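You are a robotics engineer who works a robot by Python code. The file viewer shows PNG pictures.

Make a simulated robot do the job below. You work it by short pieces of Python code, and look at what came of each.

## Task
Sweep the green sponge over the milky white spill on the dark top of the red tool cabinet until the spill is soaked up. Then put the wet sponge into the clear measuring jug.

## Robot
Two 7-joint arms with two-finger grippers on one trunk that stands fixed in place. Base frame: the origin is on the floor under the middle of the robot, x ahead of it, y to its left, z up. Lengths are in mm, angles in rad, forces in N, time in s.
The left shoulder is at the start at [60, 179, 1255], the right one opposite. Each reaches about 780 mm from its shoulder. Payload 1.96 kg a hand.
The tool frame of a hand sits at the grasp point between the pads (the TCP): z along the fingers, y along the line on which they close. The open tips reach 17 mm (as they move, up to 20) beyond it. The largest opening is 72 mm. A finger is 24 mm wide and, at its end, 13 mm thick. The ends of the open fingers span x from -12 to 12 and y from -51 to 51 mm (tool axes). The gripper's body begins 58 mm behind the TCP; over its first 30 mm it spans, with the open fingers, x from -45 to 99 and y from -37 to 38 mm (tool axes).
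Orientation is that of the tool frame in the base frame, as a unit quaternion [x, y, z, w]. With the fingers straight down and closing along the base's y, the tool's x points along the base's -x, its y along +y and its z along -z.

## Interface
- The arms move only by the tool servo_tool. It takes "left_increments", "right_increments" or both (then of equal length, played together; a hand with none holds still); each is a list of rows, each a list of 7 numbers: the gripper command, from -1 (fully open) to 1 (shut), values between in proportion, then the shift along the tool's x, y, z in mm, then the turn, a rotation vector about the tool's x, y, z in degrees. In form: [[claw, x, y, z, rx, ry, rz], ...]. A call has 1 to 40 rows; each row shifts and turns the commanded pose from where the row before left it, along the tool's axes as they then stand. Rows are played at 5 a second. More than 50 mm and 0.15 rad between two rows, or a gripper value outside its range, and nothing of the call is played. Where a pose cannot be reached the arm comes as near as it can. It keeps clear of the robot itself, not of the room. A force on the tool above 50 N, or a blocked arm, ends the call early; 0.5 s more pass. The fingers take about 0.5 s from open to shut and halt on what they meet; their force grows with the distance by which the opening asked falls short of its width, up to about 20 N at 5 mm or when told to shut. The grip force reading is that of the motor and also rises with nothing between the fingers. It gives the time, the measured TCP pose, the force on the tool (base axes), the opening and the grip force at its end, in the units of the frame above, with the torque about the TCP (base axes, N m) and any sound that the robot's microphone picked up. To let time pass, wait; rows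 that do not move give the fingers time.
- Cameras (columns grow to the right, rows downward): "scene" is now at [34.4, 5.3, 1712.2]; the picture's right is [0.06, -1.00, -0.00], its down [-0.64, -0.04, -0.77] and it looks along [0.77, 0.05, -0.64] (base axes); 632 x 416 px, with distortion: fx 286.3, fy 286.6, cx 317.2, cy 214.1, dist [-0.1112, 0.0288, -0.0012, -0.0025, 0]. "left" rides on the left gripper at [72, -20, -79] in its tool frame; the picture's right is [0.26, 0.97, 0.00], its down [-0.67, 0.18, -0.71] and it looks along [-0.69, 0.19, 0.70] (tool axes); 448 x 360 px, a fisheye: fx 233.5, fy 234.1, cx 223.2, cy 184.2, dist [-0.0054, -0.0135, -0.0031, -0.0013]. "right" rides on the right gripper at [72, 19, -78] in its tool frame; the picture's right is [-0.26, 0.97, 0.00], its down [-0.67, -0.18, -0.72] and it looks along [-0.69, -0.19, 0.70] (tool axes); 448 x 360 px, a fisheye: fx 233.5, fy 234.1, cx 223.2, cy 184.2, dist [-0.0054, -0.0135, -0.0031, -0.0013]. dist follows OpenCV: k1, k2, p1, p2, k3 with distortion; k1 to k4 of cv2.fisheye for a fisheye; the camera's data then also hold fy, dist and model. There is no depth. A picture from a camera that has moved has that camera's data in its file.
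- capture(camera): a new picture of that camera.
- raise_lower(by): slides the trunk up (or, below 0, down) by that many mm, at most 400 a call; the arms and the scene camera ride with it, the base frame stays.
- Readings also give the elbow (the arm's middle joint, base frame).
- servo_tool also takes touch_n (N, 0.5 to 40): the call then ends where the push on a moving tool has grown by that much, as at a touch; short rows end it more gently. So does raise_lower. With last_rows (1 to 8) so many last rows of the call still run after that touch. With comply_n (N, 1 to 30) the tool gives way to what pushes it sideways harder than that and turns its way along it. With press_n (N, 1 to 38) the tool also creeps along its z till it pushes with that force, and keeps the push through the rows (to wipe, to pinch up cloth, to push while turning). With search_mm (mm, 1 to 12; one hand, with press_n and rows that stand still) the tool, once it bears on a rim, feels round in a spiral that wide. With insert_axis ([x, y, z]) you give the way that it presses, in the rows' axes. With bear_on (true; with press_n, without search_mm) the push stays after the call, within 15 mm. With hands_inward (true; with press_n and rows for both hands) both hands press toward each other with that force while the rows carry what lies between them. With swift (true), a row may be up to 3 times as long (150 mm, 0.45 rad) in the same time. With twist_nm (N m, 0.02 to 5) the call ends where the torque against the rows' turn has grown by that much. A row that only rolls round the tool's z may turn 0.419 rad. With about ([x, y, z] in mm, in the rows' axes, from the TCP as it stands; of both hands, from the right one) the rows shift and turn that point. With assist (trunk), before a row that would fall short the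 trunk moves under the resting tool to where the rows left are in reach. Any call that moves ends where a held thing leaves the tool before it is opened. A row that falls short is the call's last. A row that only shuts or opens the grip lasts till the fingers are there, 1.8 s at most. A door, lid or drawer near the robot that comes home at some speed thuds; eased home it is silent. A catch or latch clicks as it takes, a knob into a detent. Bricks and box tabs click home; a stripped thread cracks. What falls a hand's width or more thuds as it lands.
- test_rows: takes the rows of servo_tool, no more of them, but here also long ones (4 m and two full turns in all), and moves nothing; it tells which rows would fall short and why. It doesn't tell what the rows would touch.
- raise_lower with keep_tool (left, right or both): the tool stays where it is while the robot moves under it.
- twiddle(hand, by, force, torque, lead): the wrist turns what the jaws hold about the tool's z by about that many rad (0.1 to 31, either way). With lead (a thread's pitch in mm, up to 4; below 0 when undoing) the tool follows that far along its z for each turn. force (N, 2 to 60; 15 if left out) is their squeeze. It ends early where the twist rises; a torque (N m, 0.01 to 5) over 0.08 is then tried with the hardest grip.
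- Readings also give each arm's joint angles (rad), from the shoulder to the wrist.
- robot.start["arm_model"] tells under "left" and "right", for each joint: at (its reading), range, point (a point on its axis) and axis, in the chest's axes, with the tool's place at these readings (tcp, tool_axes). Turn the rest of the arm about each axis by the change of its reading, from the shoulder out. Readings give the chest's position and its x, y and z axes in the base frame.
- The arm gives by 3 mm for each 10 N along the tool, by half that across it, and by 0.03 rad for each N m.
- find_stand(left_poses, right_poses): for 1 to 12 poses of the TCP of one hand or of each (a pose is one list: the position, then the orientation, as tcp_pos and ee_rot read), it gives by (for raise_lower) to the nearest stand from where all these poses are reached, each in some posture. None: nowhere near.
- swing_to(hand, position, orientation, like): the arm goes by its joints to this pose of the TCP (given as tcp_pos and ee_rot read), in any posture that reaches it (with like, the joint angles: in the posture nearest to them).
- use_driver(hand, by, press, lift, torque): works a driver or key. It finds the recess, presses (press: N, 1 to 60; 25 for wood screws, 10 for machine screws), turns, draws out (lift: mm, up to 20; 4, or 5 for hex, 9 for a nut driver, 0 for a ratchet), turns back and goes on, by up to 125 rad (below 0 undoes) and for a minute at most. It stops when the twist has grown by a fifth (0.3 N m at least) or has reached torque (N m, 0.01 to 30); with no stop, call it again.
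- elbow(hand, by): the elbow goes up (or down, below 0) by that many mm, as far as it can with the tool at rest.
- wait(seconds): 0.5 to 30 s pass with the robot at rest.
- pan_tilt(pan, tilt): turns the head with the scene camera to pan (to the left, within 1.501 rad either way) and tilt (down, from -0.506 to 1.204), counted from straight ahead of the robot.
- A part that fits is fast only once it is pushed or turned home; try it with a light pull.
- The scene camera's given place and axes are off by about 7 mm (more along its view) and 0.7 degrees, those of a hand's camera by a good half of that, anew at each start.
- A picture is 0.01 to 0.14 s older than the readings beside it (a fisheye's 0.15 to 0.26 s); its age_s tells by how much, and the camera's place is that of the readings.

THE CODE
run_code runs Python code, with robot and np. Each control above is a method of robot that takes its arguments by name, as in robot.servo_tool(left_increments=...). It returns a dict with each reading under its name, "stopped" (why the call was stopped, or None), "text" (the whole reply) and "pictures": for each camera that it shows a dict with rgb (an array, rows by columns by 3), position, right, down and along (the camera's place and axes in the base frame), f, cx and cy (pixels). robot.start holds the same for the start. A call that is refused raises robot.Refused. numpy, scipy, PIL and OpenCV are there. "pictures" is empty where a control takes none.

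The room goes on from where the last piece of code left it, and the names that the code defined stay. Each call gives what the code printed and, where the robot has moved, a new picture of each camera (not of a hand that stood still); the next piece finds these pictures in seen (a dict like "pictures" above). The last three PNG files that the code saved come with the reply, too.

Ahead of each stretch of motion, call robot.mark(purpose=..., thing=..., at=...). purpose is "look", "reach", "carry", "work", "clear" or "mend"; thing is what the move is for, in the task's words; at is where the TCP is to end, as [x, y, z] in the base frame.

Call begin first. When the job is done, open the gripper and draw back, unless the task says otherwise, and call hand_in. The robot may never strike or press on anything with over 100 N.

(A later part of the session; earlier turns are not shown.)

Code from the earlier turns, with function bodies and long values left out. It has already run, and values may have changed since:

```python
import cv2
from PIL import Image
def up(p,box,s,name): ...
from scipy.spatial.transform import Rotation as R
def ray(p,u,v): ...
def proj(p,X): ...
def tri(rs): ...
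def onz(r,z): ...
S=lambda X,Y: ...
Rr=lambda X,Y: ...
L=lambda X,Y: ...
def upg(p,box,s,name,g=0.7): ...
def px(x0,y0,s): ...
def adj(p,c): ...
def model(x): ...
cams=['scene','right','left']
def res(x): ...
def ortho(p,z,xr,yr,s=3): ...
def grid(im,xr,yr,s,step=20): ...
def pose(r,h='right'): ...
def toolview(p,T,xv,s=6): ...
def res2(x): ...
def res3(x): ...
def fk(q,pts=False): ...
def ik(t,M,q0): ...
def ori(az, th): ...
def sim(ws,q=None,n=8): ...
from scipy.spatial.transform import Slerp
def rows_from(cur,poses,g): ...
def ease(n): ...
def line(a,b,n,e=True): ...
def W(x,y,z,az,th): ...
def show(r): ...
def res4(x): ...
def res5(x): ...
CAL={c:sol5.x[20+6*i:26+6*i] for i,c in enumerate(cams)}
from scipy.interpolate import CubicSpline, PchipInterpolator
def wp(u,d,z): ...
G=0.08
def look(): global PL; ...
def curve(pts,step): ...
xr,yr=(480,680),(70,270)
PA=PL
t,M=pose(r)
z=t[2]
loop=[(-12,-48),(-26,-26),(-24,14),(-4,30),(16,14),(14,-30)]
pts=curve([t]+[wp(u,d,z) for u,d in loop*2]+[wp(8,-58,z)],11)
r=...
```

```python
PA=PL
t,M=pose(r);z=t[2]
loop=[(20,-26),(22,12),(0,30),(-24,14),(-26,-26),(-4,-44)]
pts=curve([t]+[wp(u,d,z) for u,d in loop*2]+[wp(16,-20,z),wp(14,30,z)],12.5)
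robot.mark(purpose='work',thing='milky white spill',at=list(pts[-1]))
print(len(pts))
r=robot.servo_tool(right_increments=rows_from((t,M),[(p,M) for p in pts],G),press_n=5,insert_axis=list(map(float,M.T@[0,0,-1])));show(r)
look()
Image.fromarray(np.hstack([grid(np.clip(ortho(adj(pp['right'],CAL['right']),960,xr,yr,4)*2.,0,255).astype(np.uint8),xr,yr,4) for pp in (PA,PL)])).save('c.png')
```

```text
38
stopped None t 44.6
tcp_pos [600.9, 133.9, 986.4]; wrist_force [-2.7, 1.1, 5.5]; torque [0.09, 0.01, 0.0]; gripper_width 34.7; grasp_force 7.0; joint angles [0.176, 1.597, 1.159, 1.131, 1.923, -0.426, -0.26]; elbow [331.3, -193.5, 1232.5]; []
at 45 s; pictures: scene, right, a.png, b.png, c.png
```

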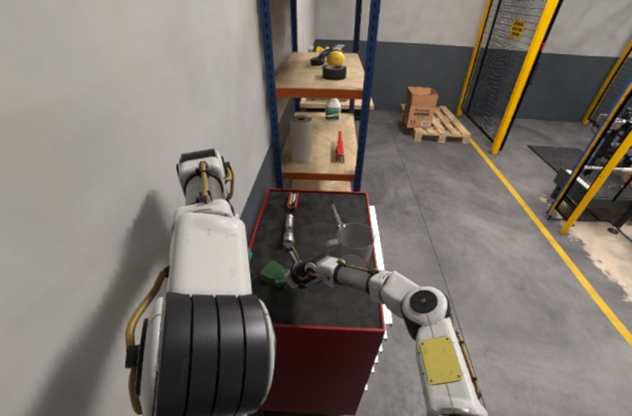

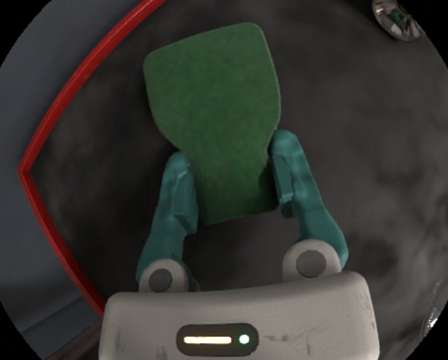

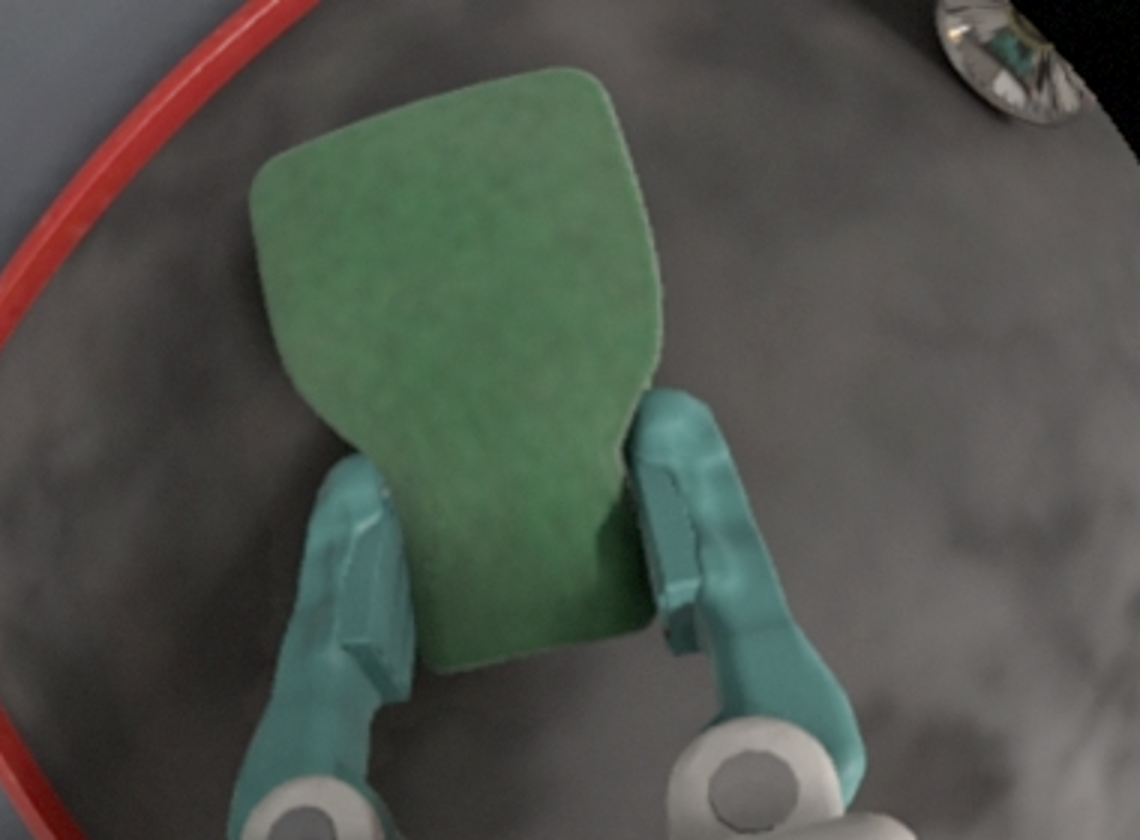

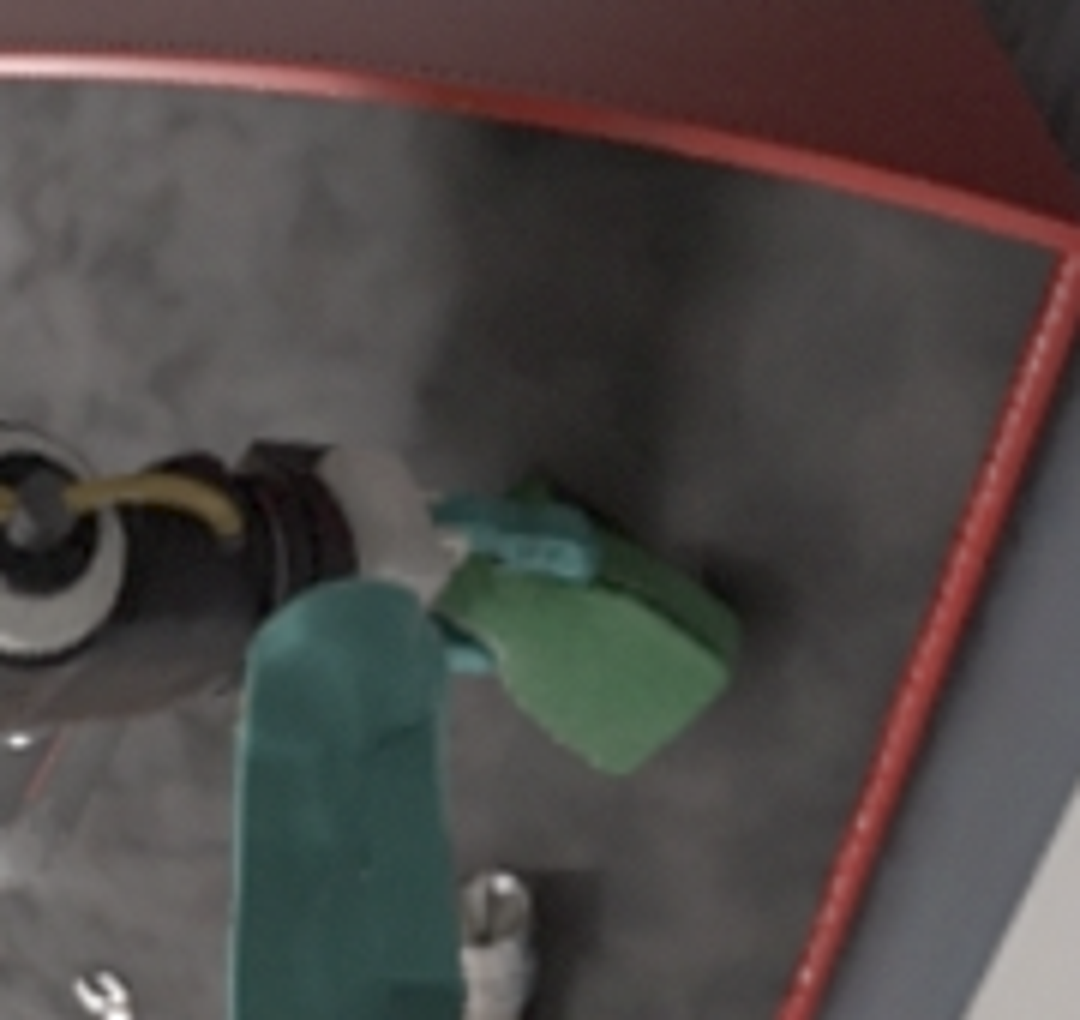

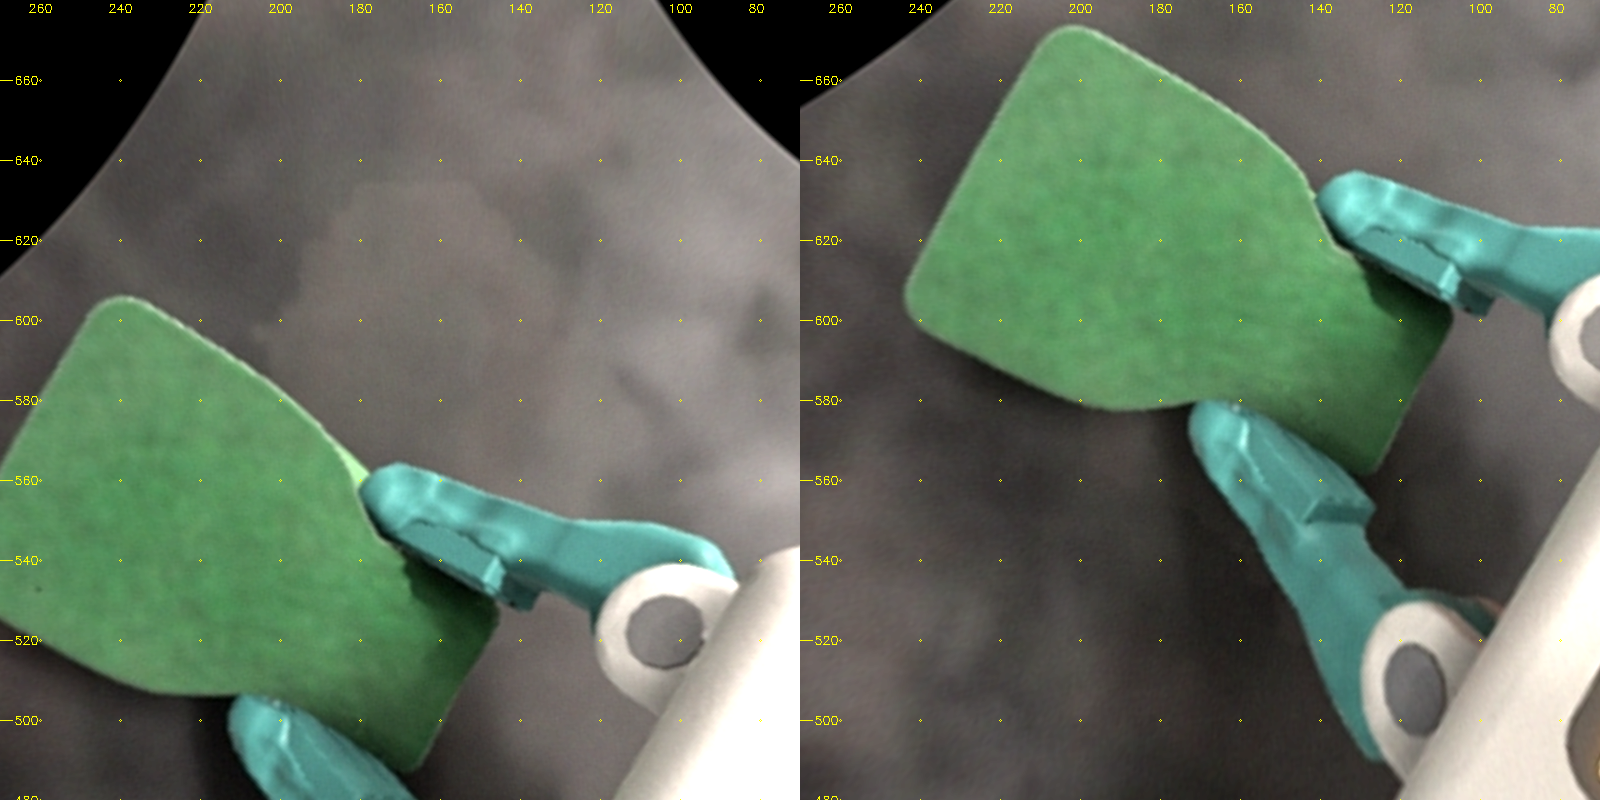

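```python
J=np.array([685,-87.]);ZR=1103
cur=pose(r);MJ=ori(160,-38);UJ=np.array([np.cos(np.radians(160)),np.sin(np.radians(160)),0])
hov=np.r_[J,1206]+6*UJ
wpts=np.array([cur[0],[594,128,1060],[598,85,1160],[635,5,1204],hov]);s=np.r_[0,np.cumsum(np.linalg.norm(np.diff(wpts,axis=0),axis=1))];f=CubicSpline(s/s[-1],wpts,bc_type='natural')
n=28;ss=ease(n);sl=Slerp([0,1],R.from_matrix([cur[1],MJ]))
k=np.clip((np.arange(1,n+1)-4)/(n-4),0,1);k=.5*k+.5*k*k*(3-2*k)
ps=[(f(a),sl(b).as_matrix()) for a,b in zip(ss,k)]
rows=rows_from(cur,ps,G);print(np.abs(np.array(rows)).max(0),np.linalg.norm(np.array(rows)[:,4:],axis=1).max())
M0=ori(0,45)
SP=np.array([M0.T@[a,b,c] for a in(-20,76) for b in(-32,32) for c in(-31,6)])
HB=np.array([[a,b,c] for a in(-45,99) for b in(-38,38) for c in(-58,-100)])
for a,B in ps[::2]:
    X=a+np.r_[SP,HB]@B.T;d=np.linalg.norm(X[:,:2]-J,axis=1)
    print(a.round(),X[:,2].min().round(),np.hypot(np.maximum(d-100,0),np.maximum(X[:,2]-ZR,0)).min().round())
end=line(ps[-1],(np.r_[J,1075]+5*UJ,ori(160,-27)),6)
print(robot.test_rows(right_increments=rows_from(cur,ps+end,G))['text'])
```

```text
[ 0.08  19.097  8.071 18.944  0.3    3.064  5.554] 6.350402793863075
[601. 134. 988.] 956.0 53.0
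[600. 133. 998.] 966.0 53.0
[ 598.  133. 1018.] 983.0 53.0
[ 595.  130. 1045.] 1004.0 50.0
[ 593.  124. 1079.] 1028.0 57.0
[ 592.  112. 1116.] 1056.0 72.0
[ 596.   93. 1151.] 1082.0 70.0
[ 606.   65. 1178.] 1101.0 70.0
[ 622.   32. 1196.] 1113.0 65.0
[ 638.   -2. 1205.] 1119.0 20.0
[ 653.  -31. 1208.] 1121.0 18.0
[ 665.  -56. 1208.] 1122.0 19.0
[ 674.  -74. 1207.] 1123.0 20.0
[ 679.  -84. 1206.] 1126.0 23.0
every row is in reach
at 45 s; pictures: scene
```

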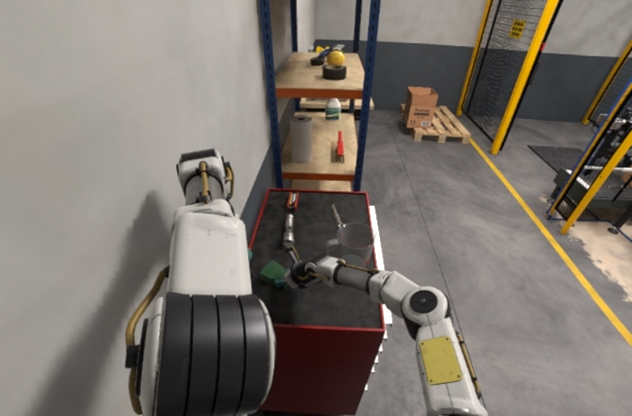

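```python
robot.mark(purpose='carry',thing='wet sponge',at=list(hov))
r=robot.servo_tool(right_increments=rows);show(r)
look()
upg(PL['right'],(40,0,440,300),3,'a.png')
upg(PL['left'],(0,20,280,260),4,'b.png')
xr,yr=(440,700),(0,280)
Image.fromarray(np.hstack([grid(np.clip(ortho(adj(PL[c],CAL[c]),960,xr,yr,3)*2.,0,255).astype(np.uint8),xr,yr,3) for c in ('left','scene')])).save('c.png')
```

```text
stopped None t 50.6
tcp_pos [680.6, -86.7, 1205.2]; wrist_force [-0.1, -0.2, 0.4]; torque [0.01, 0.03, -0.03]; gripper_width 34.3; grasp_force 6.1; joint angles [0.278, 1.08, 1.133, 1.08, 1.599, -1.147, -1.969]; elbow [303.0, -216.6, 1370.9]; []
at 51 s; pictures: scene, right, a.png, b.png, c.png
```

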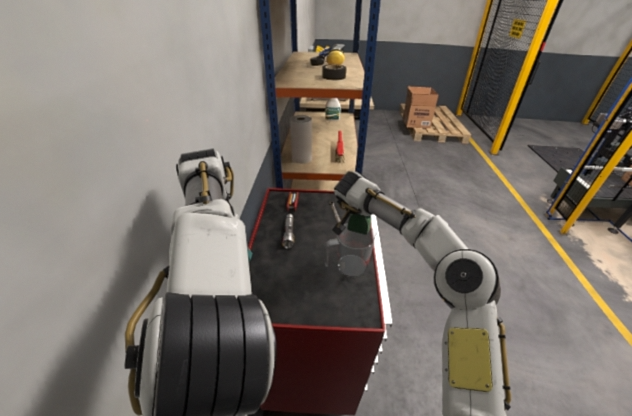

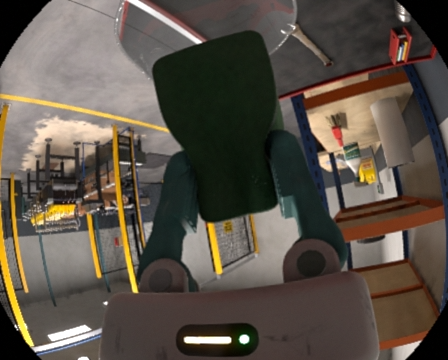

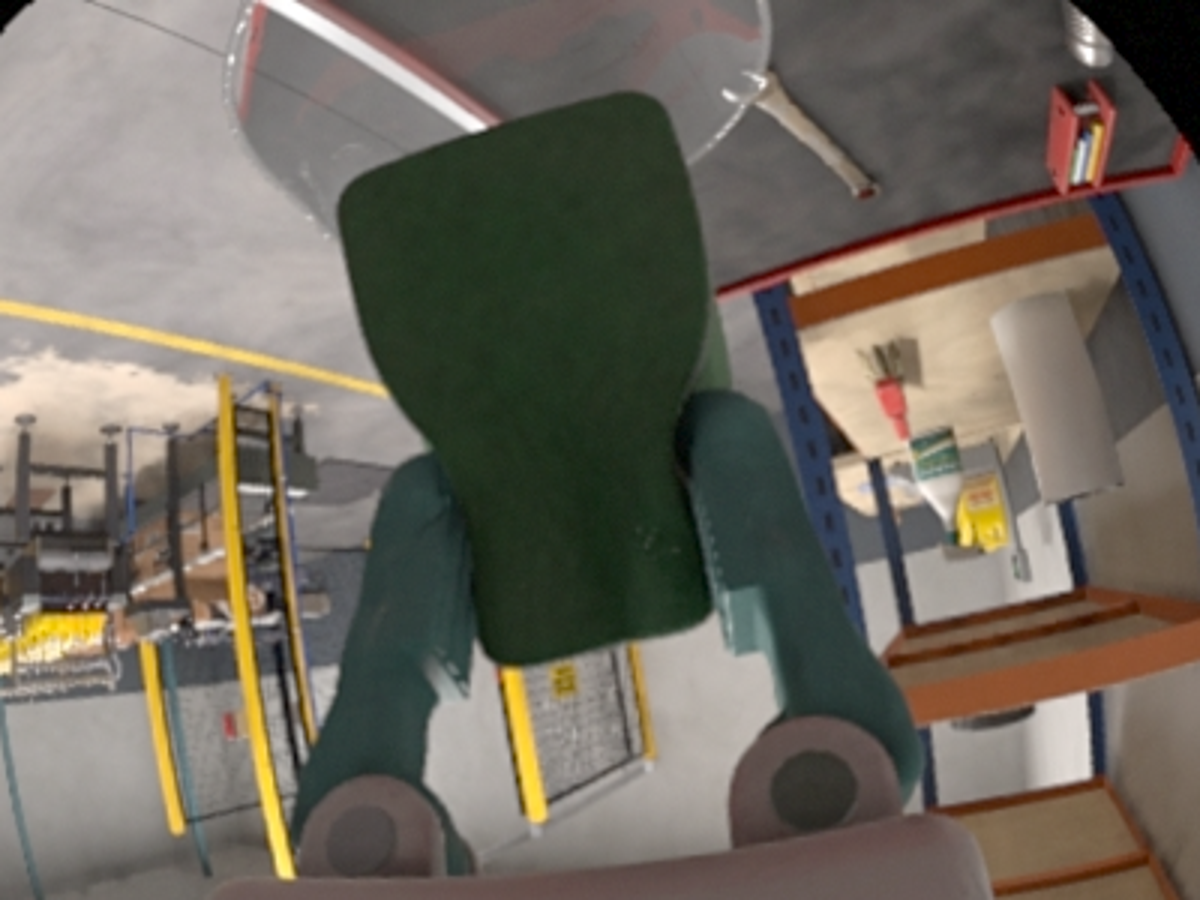

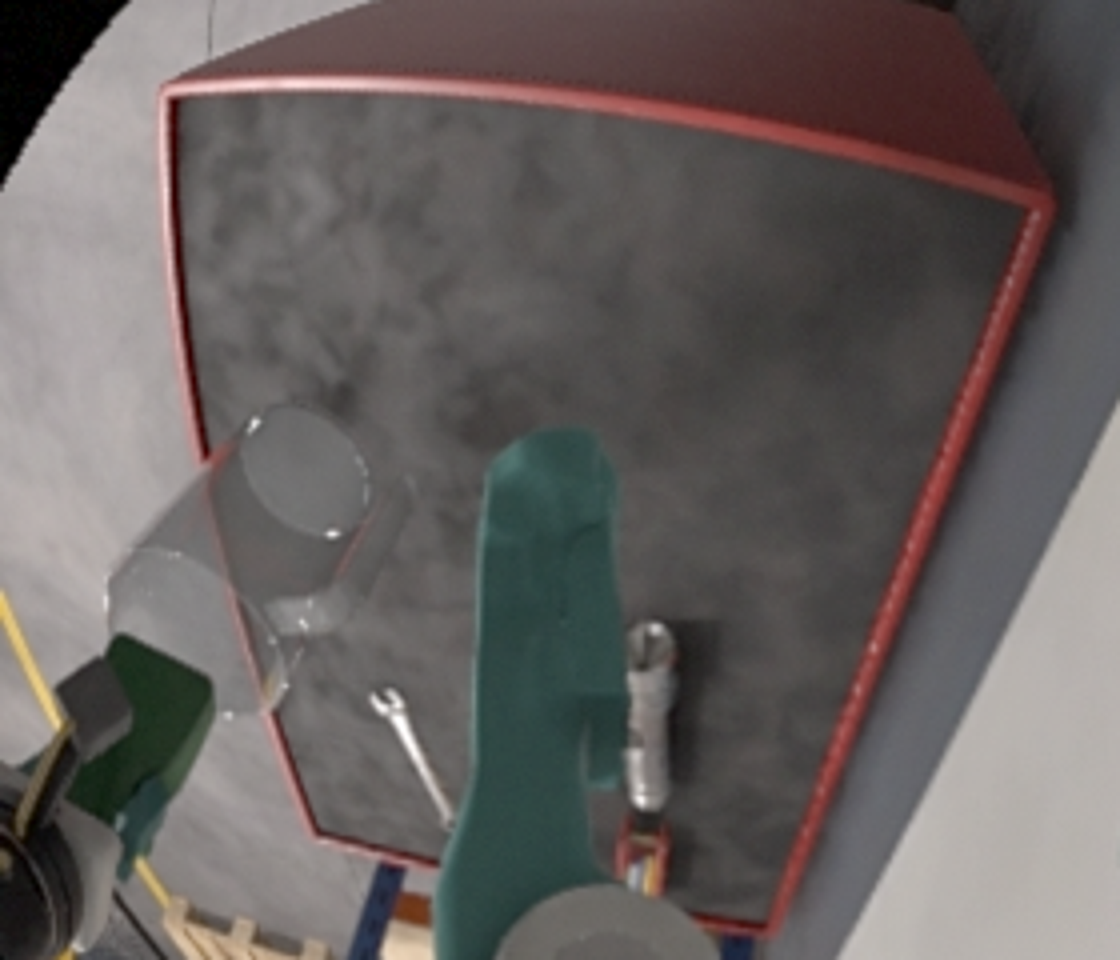

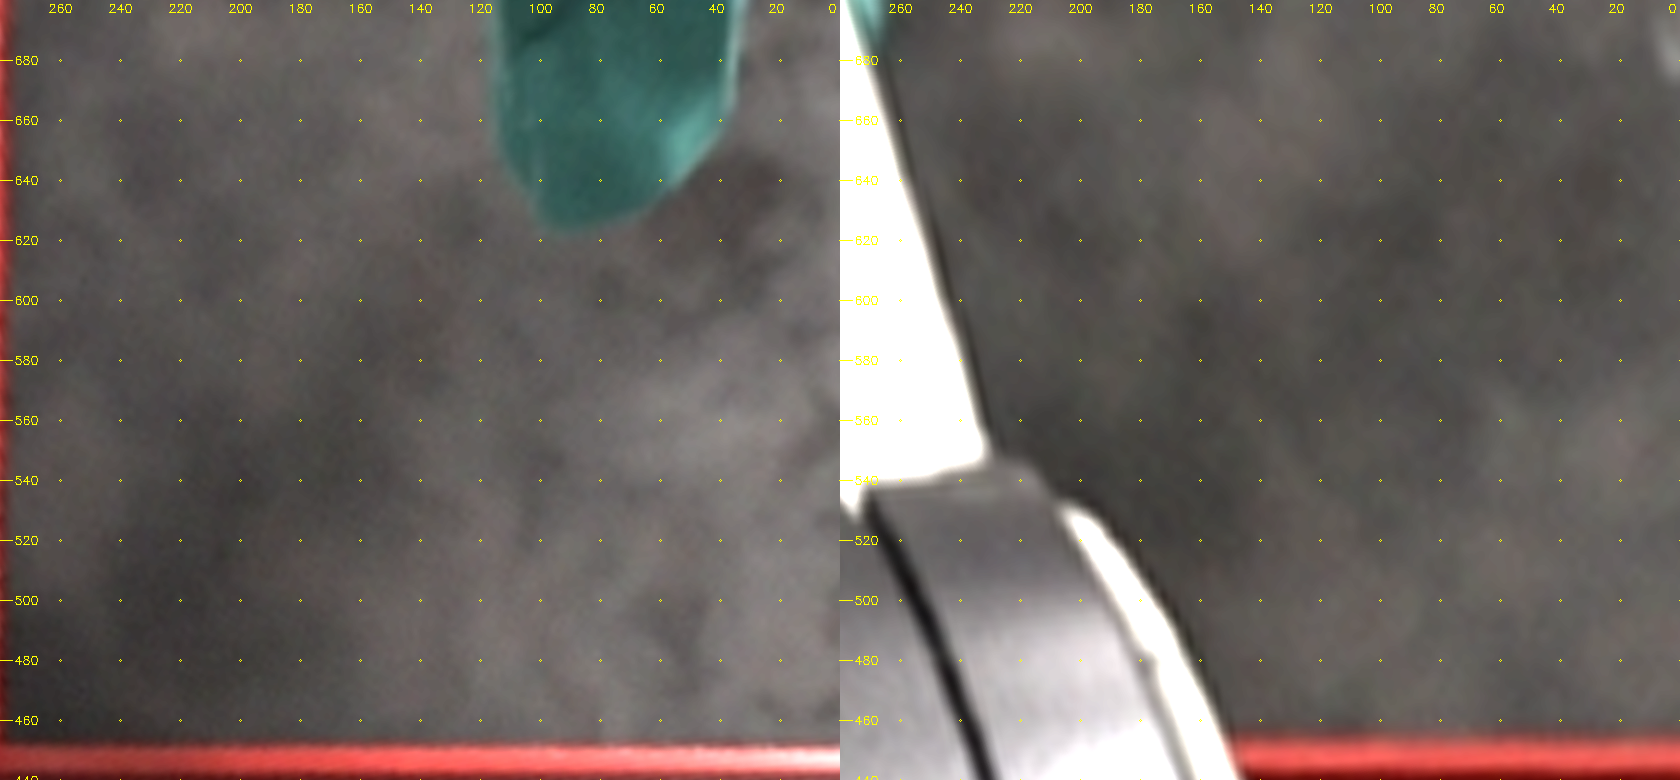

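```python
xr,yr=(590,770),(-170,10);ims=[]
for c in cams:
    im=grid(np.clip(ortho(adj(PL[c],CAL[c]),ZR,xr,yr,3)*1.5,0,255).astype(np.uint8),xr,yr,3)
    for a in np.arange(0,6.28,.2): cv2.circle(im,(int((yr[1]-J[1]+57*np.cos(a))*3),int((xr[1]-J[0]+57*np.sin(a))*3)),1,(0,255,255))
    ims.append(im)
Image.fromarray(np.hstack(ims)).save('a.png')
t,M=pose(r)
def over(c,box,s,X,name):
    a=(255*(PL[c]['rgb']/255.)**.6).astype(np.uint8)
    im=Image.fromarray(a).crop(box);im=np.array(im.resize((im.width*s,im.height*s),Image.BICUBIC))
    for u,v in proj(adj(PL[c],CAL[c]),X): cv2.circle(im,(int((u-box[0]+.5)*s),int((v-box[1]+.5)*s)),3,(255,255,0))
    Image.fromarray(im).save(name)
over('left',(0,110,130,280),6,t+SP@M.T,'b.png');over('scene',(310,160,410,290),8,t+SP@M.T,'c.png')
print((t+SP@M.T).round())
```

```text
[[ 723.  -68. 1221.]
 [ 688.  -55. 1226.]
 [ 701. -128. 1221.]
 [ 666. -115. 1226.]
 [ 712.  -64. 1126.]
 [ 677.  -52. 1130.]
 [ 690. -124. 1126.]
 [ 655. -112. 1131.]]
at 51 s; pictures: a.png, b.png, c.png
```

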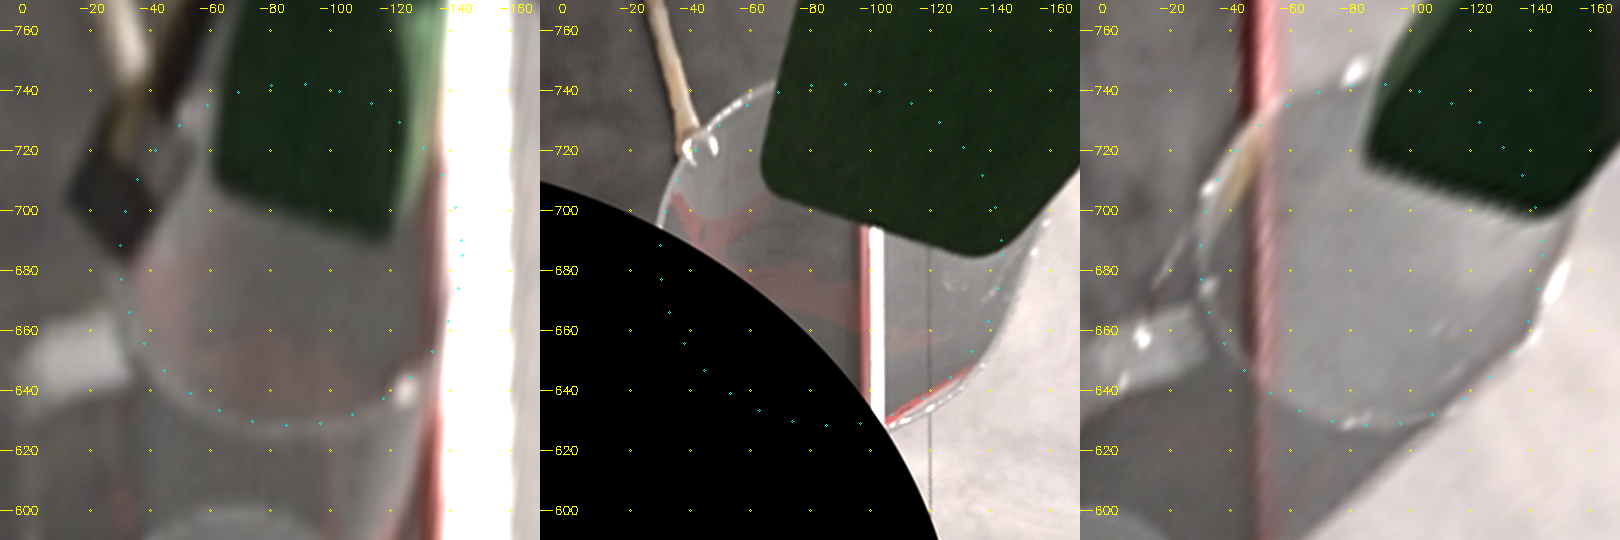

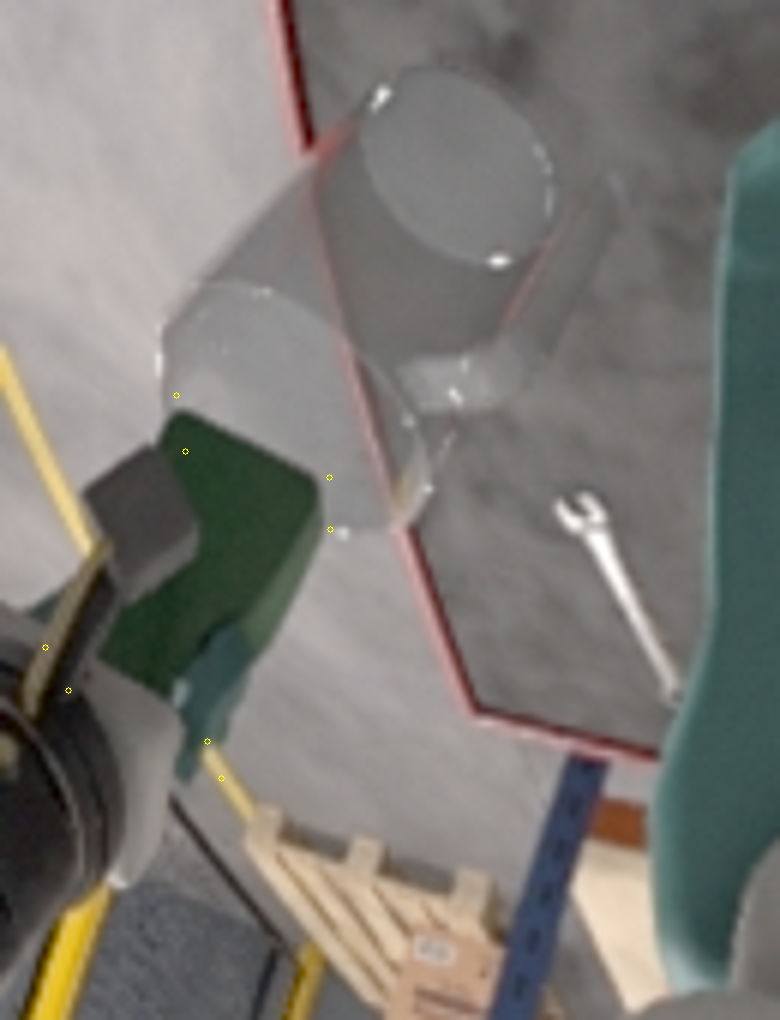

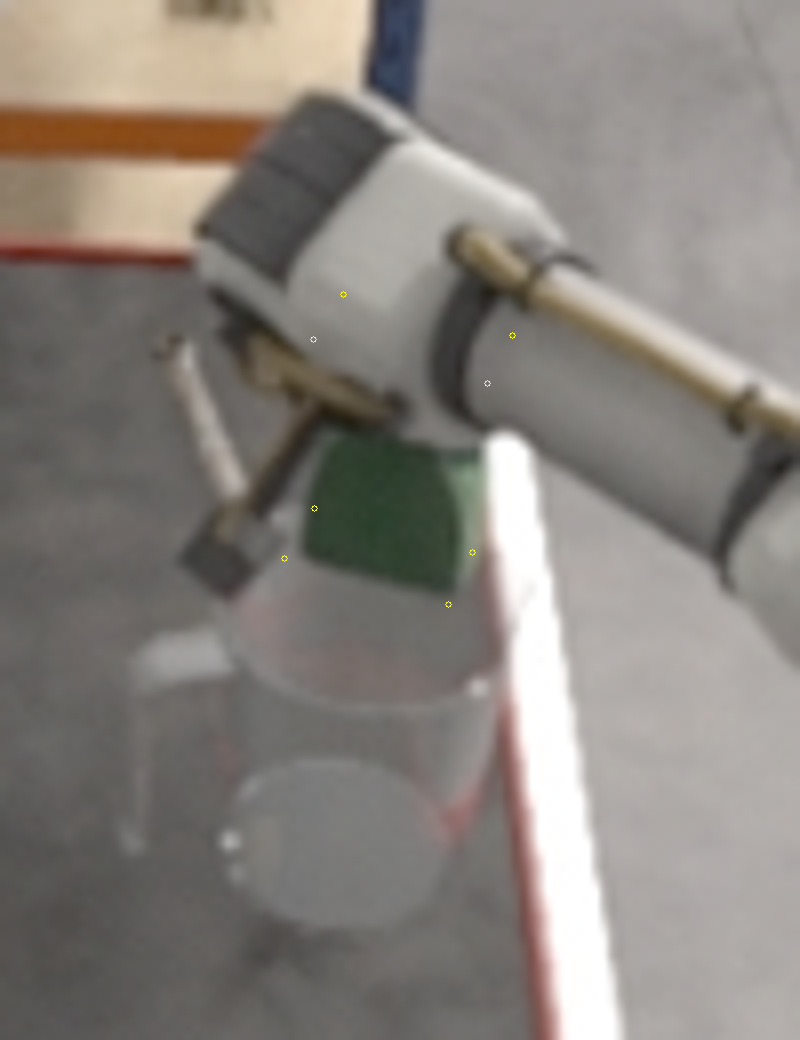

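```python
J=np.array([686,-88.]);azj=192
UJ=np.array([np.cos(np.radians(azj)),np.sin(np.radians(azj)),0])
tg=np.r_[J,1087]+3.5*UJ+2*np.array([np.cos(np.radians(-72)),np.sin(np.radians(-72)),0])
cur=pose(r);rows=rows_from(cur,line(cur,(tg,ori(azj,-31)),13),G)
tt=robot.test_rows(right_increments=rows)['text'];print(tt,tg)
if tt.startswith('every'):
    robot.mark(purpose='carry',thing='wet sponge',at=list(tg))
    r=robot.servo_tool(right_increments=rows);show(r)
    look()
    upg(PL['right'],(0,0,448,320),3,'a.png');upg(PL['left'],(0,100,130,260),6,'b.png');upg(PL['scene'],(310,180,410,290),8,'c.png')
```

```text
every row is in reach [ 683.195  -90.63  1087.   ]
stopped None t 53.5
tcp_pos [683.6, -92.2, 1087.5]; wrist_force [0.0, -0.1, -0.7]; torque [-0.03, 0.06, 0.0]; gripper_width 34.3; grasp_force 5.2; joint angles [0.433, 1.33, 1.199, 1.129, 1.686, -0.867, -2.618]; elbow [312.1, -262.6, 1307.2]; []
at 54 s; pictures: scene, right, a.png, b.png, c.png
```

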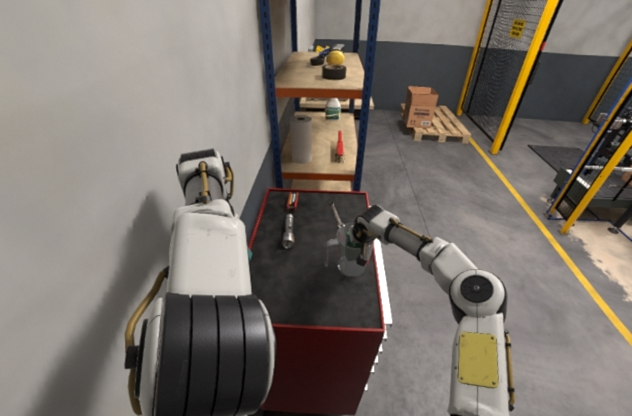

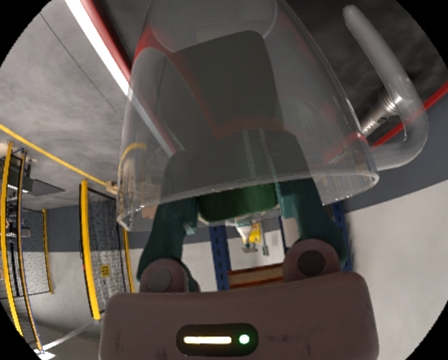

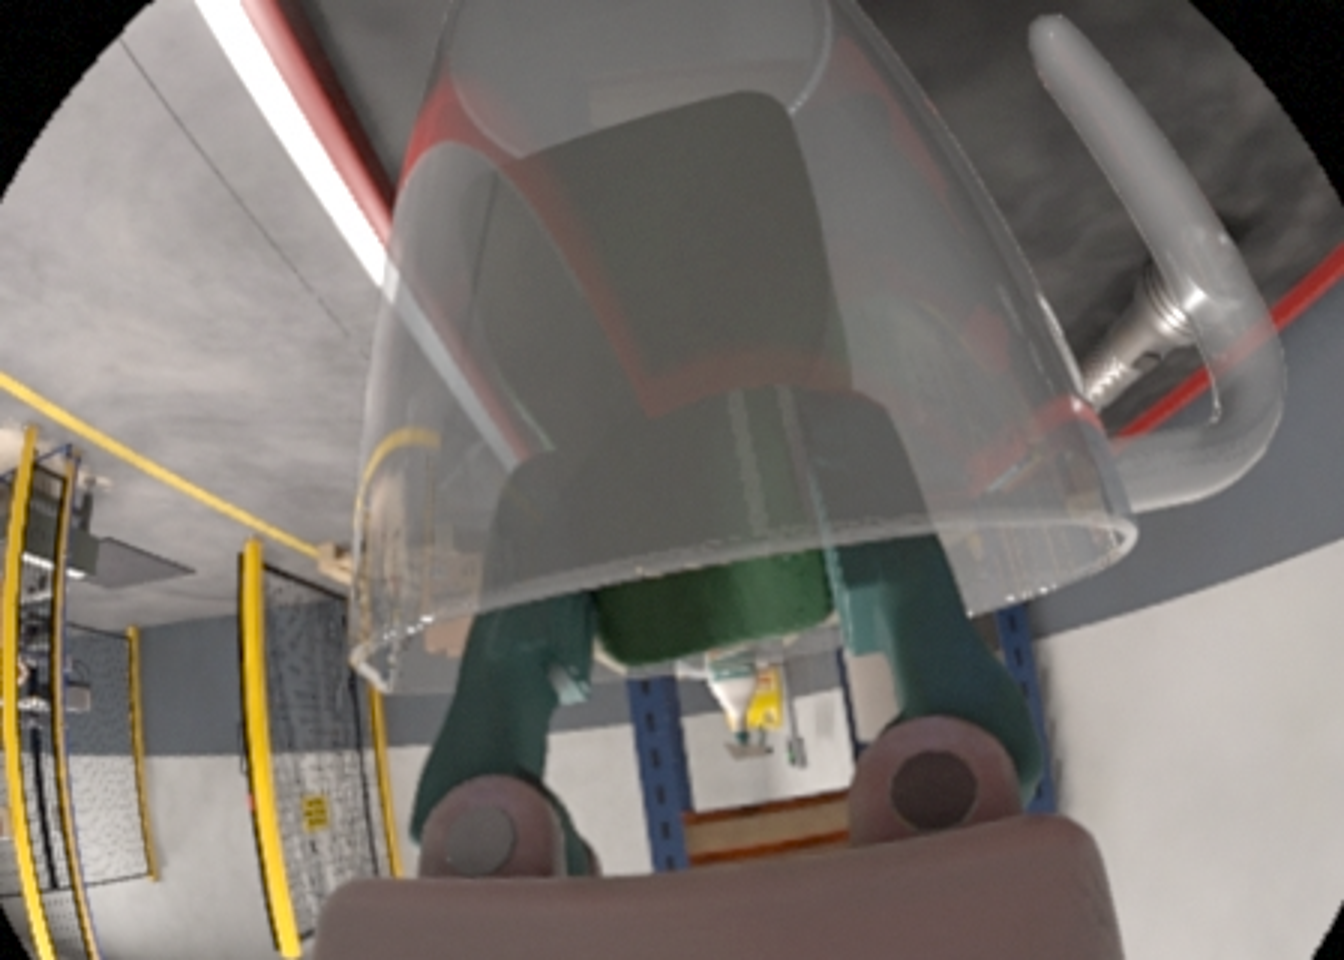

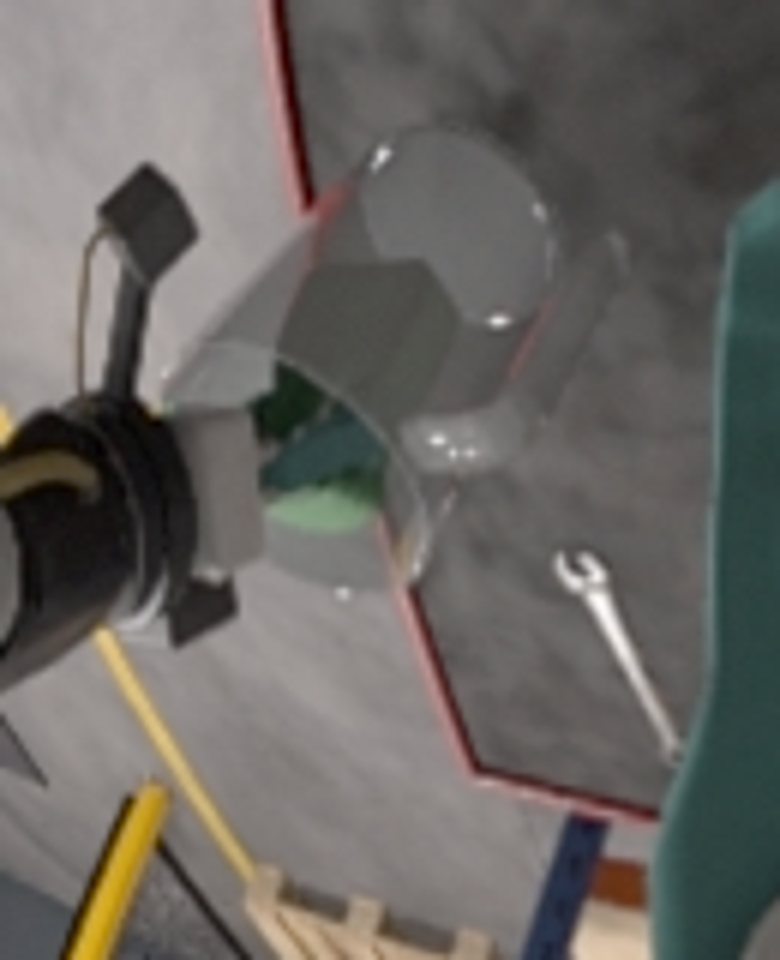

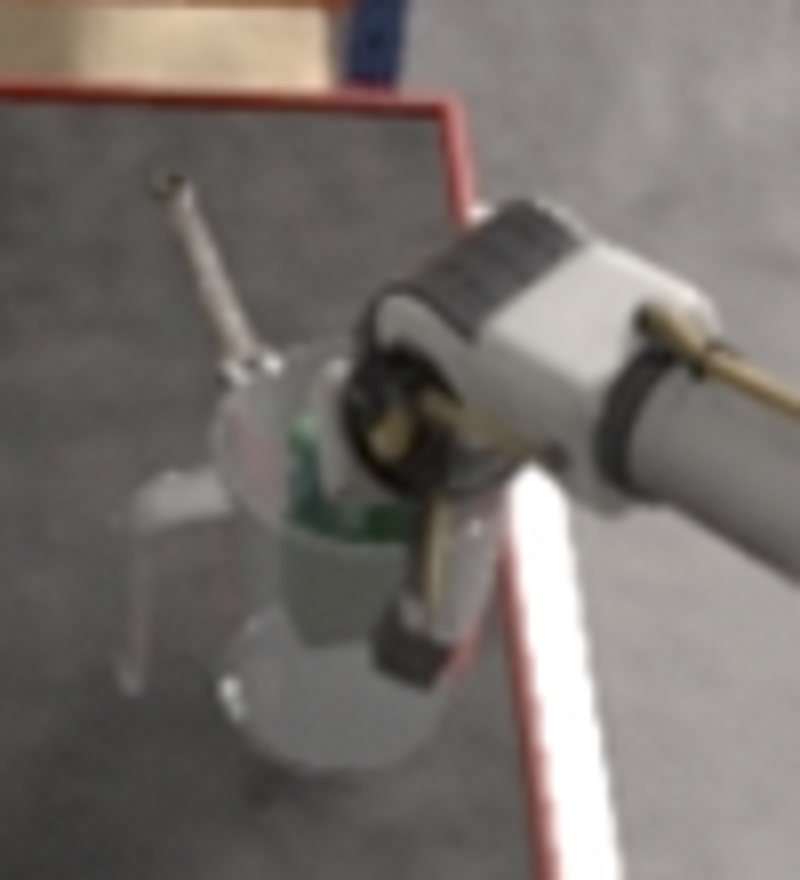

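```python
t,M=pose(r);tg=t+[0,0,-14]+2.5*M[:,1]
robot.mark(purpose='carry',thing='wet sponge',at=list(tg))
rows=rows_from((t,M),line((t,M),(tg,M),3),G)+[[g,0,0,0,0,0,0] for g in (-.3,-.7,-1,-1)]
r=robot.servo_tool(right_increments=rows);show(r);print(r['text'][-300:])
look()
upg(PL['right'],(0,0,448,320),3,'a.png');upg(PL['left'],(0,100,130,260),6,'b.png');upg(PL['scene'],(310,180,410,290),8,'c.png')
```

```text
stopped None t 56.1
tcp_pos [683.9, -89.6, 1073.6]; wrist_force [0.2, -0.2, -0.4]; torque [-0.03, 0.0, 0.01]; gripper_width 71.5; grasp_force 0.1; joint angles [0.424, 1.353, 1.182, 1.127, 1.669, -0.843, -2.606]; elbow [318.8, -256.5, 1299.8]; []
 -2.606]
right_elbow: [318.8, -256.5, 1299.8]
right joints allow a turn about the tool's z of: [5.76, -0.349]
trunk travel left (down, up): [-799.0, 191.0]
chest position: [2.4, -0.4, 1253.0]
chest axes: [[1.0, 0.0, -0.0023], [0.0, 1.0, 0.0002], [0.0023, -0.0002, 1.0]]
head pan, tilt: [0.061, 0.688]
at 56 s; pictures: scene, right, a.png, b.png, c.png
```

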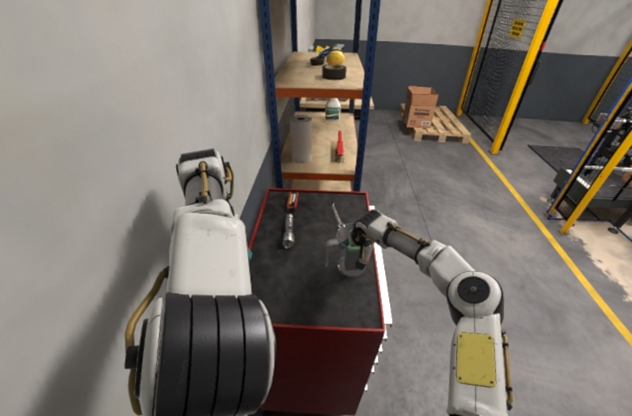

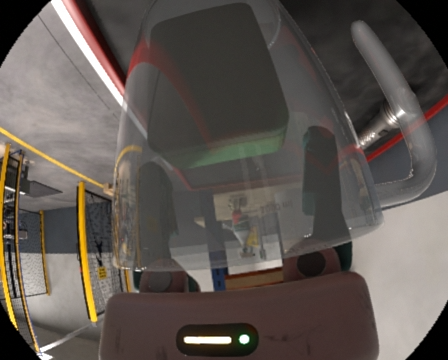

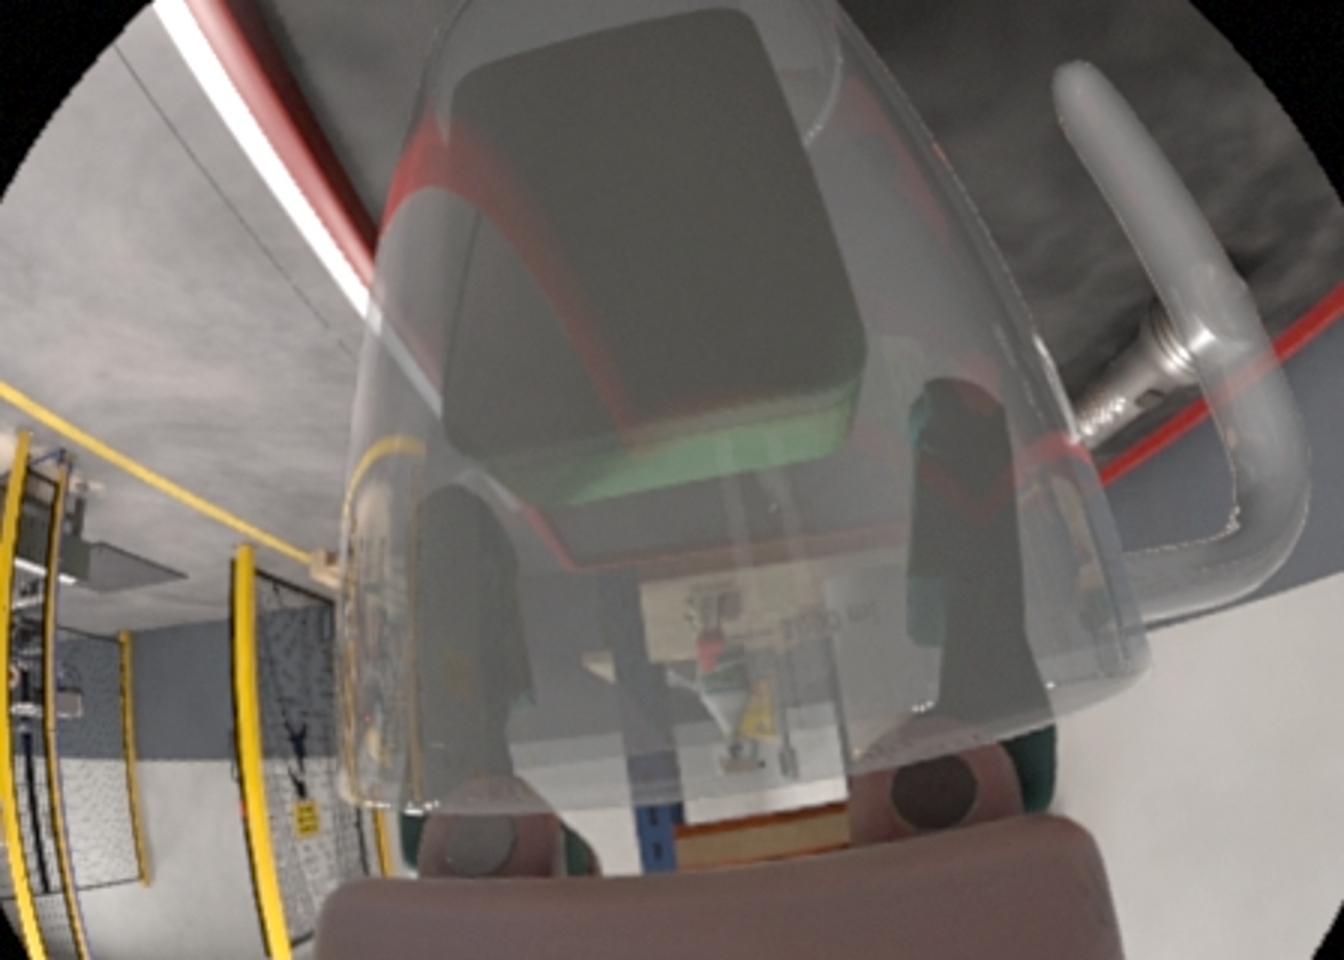

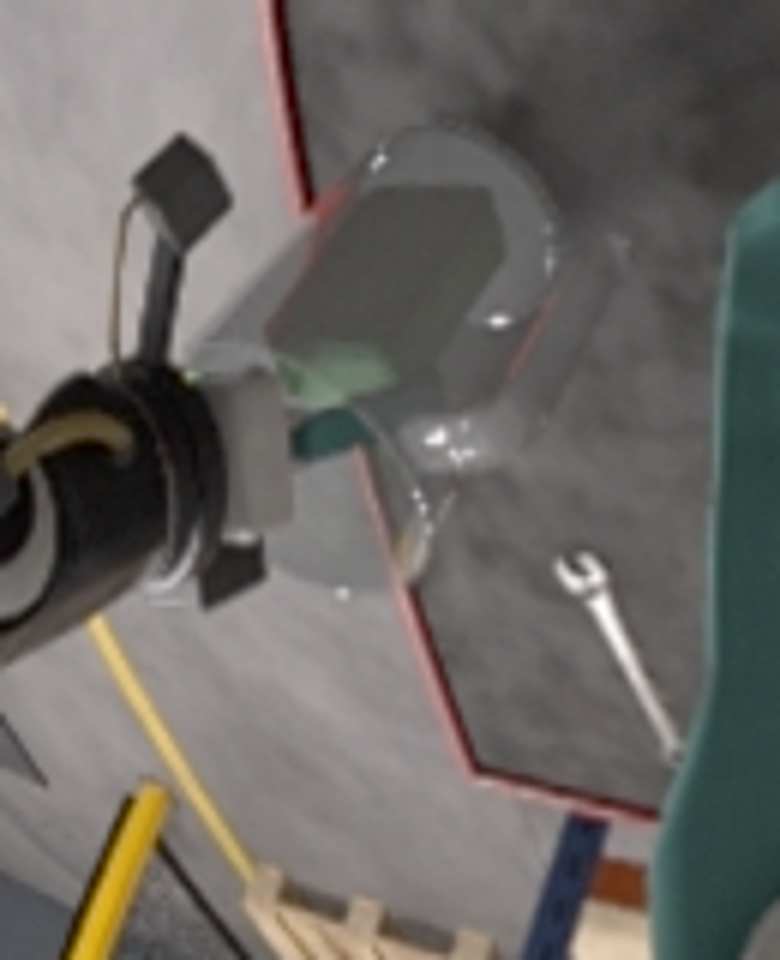

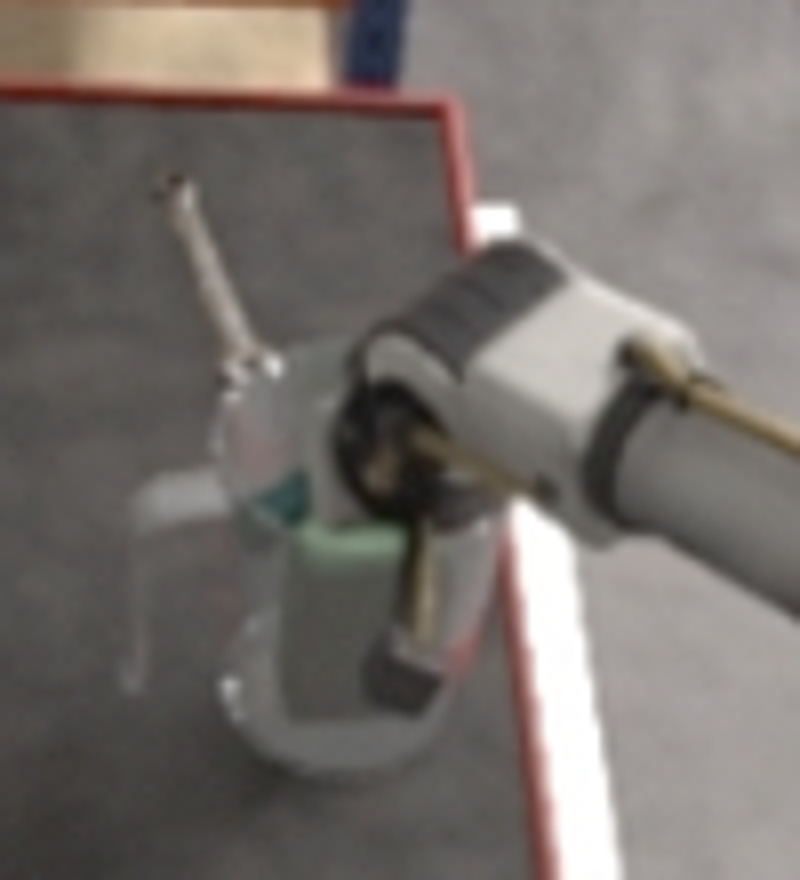

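```python
t,M=pose(r)
w=np.array([t,t+[0,0,35],t+[0,0,68],t+[-40,-10,125],t+[-150,-45,175]]);s=np.r_[0,np.cumsum(np.linalg.norm(np.diff(w,axis=0),axis=1))]
f=PchipInterpolator(s/s[-1],w);rows=rows_from((t,M),[(f(a),M) for a in ease(14)],-1)
tt=robot.test_rows(right_increments=rows)['text'];print(tt)
if tt.startswith('every'):
    robot.mark(purpose='clear',thing='wet sponge',at=list(w[-1]))
    r=robot.servo_tool(right_increments=rows);show(r)
    look()
    upg(PL['scene'],(230,170,410,350),6,'c.png');upg(PL['left'],(10,20,280,260),4,'b.png')
```

```text
every row is in reach
stopped None t 59.3
tcp_pos [530.7, -134.1, 1246.9]; wrist_force [1.0, 0.0, 0.3]; torque [0.02, -0.01, 0.0]; gripper_width 71.5; grasp_force 0.0; joint angles [1.093, 0.899, 1.655, 1.861, 1.911, -1.005, -2.482]; elbow [186.6, -349.1, 1424.6]; []
at 59 s; pictures: scene, right, a.png, c.png, b.png
```

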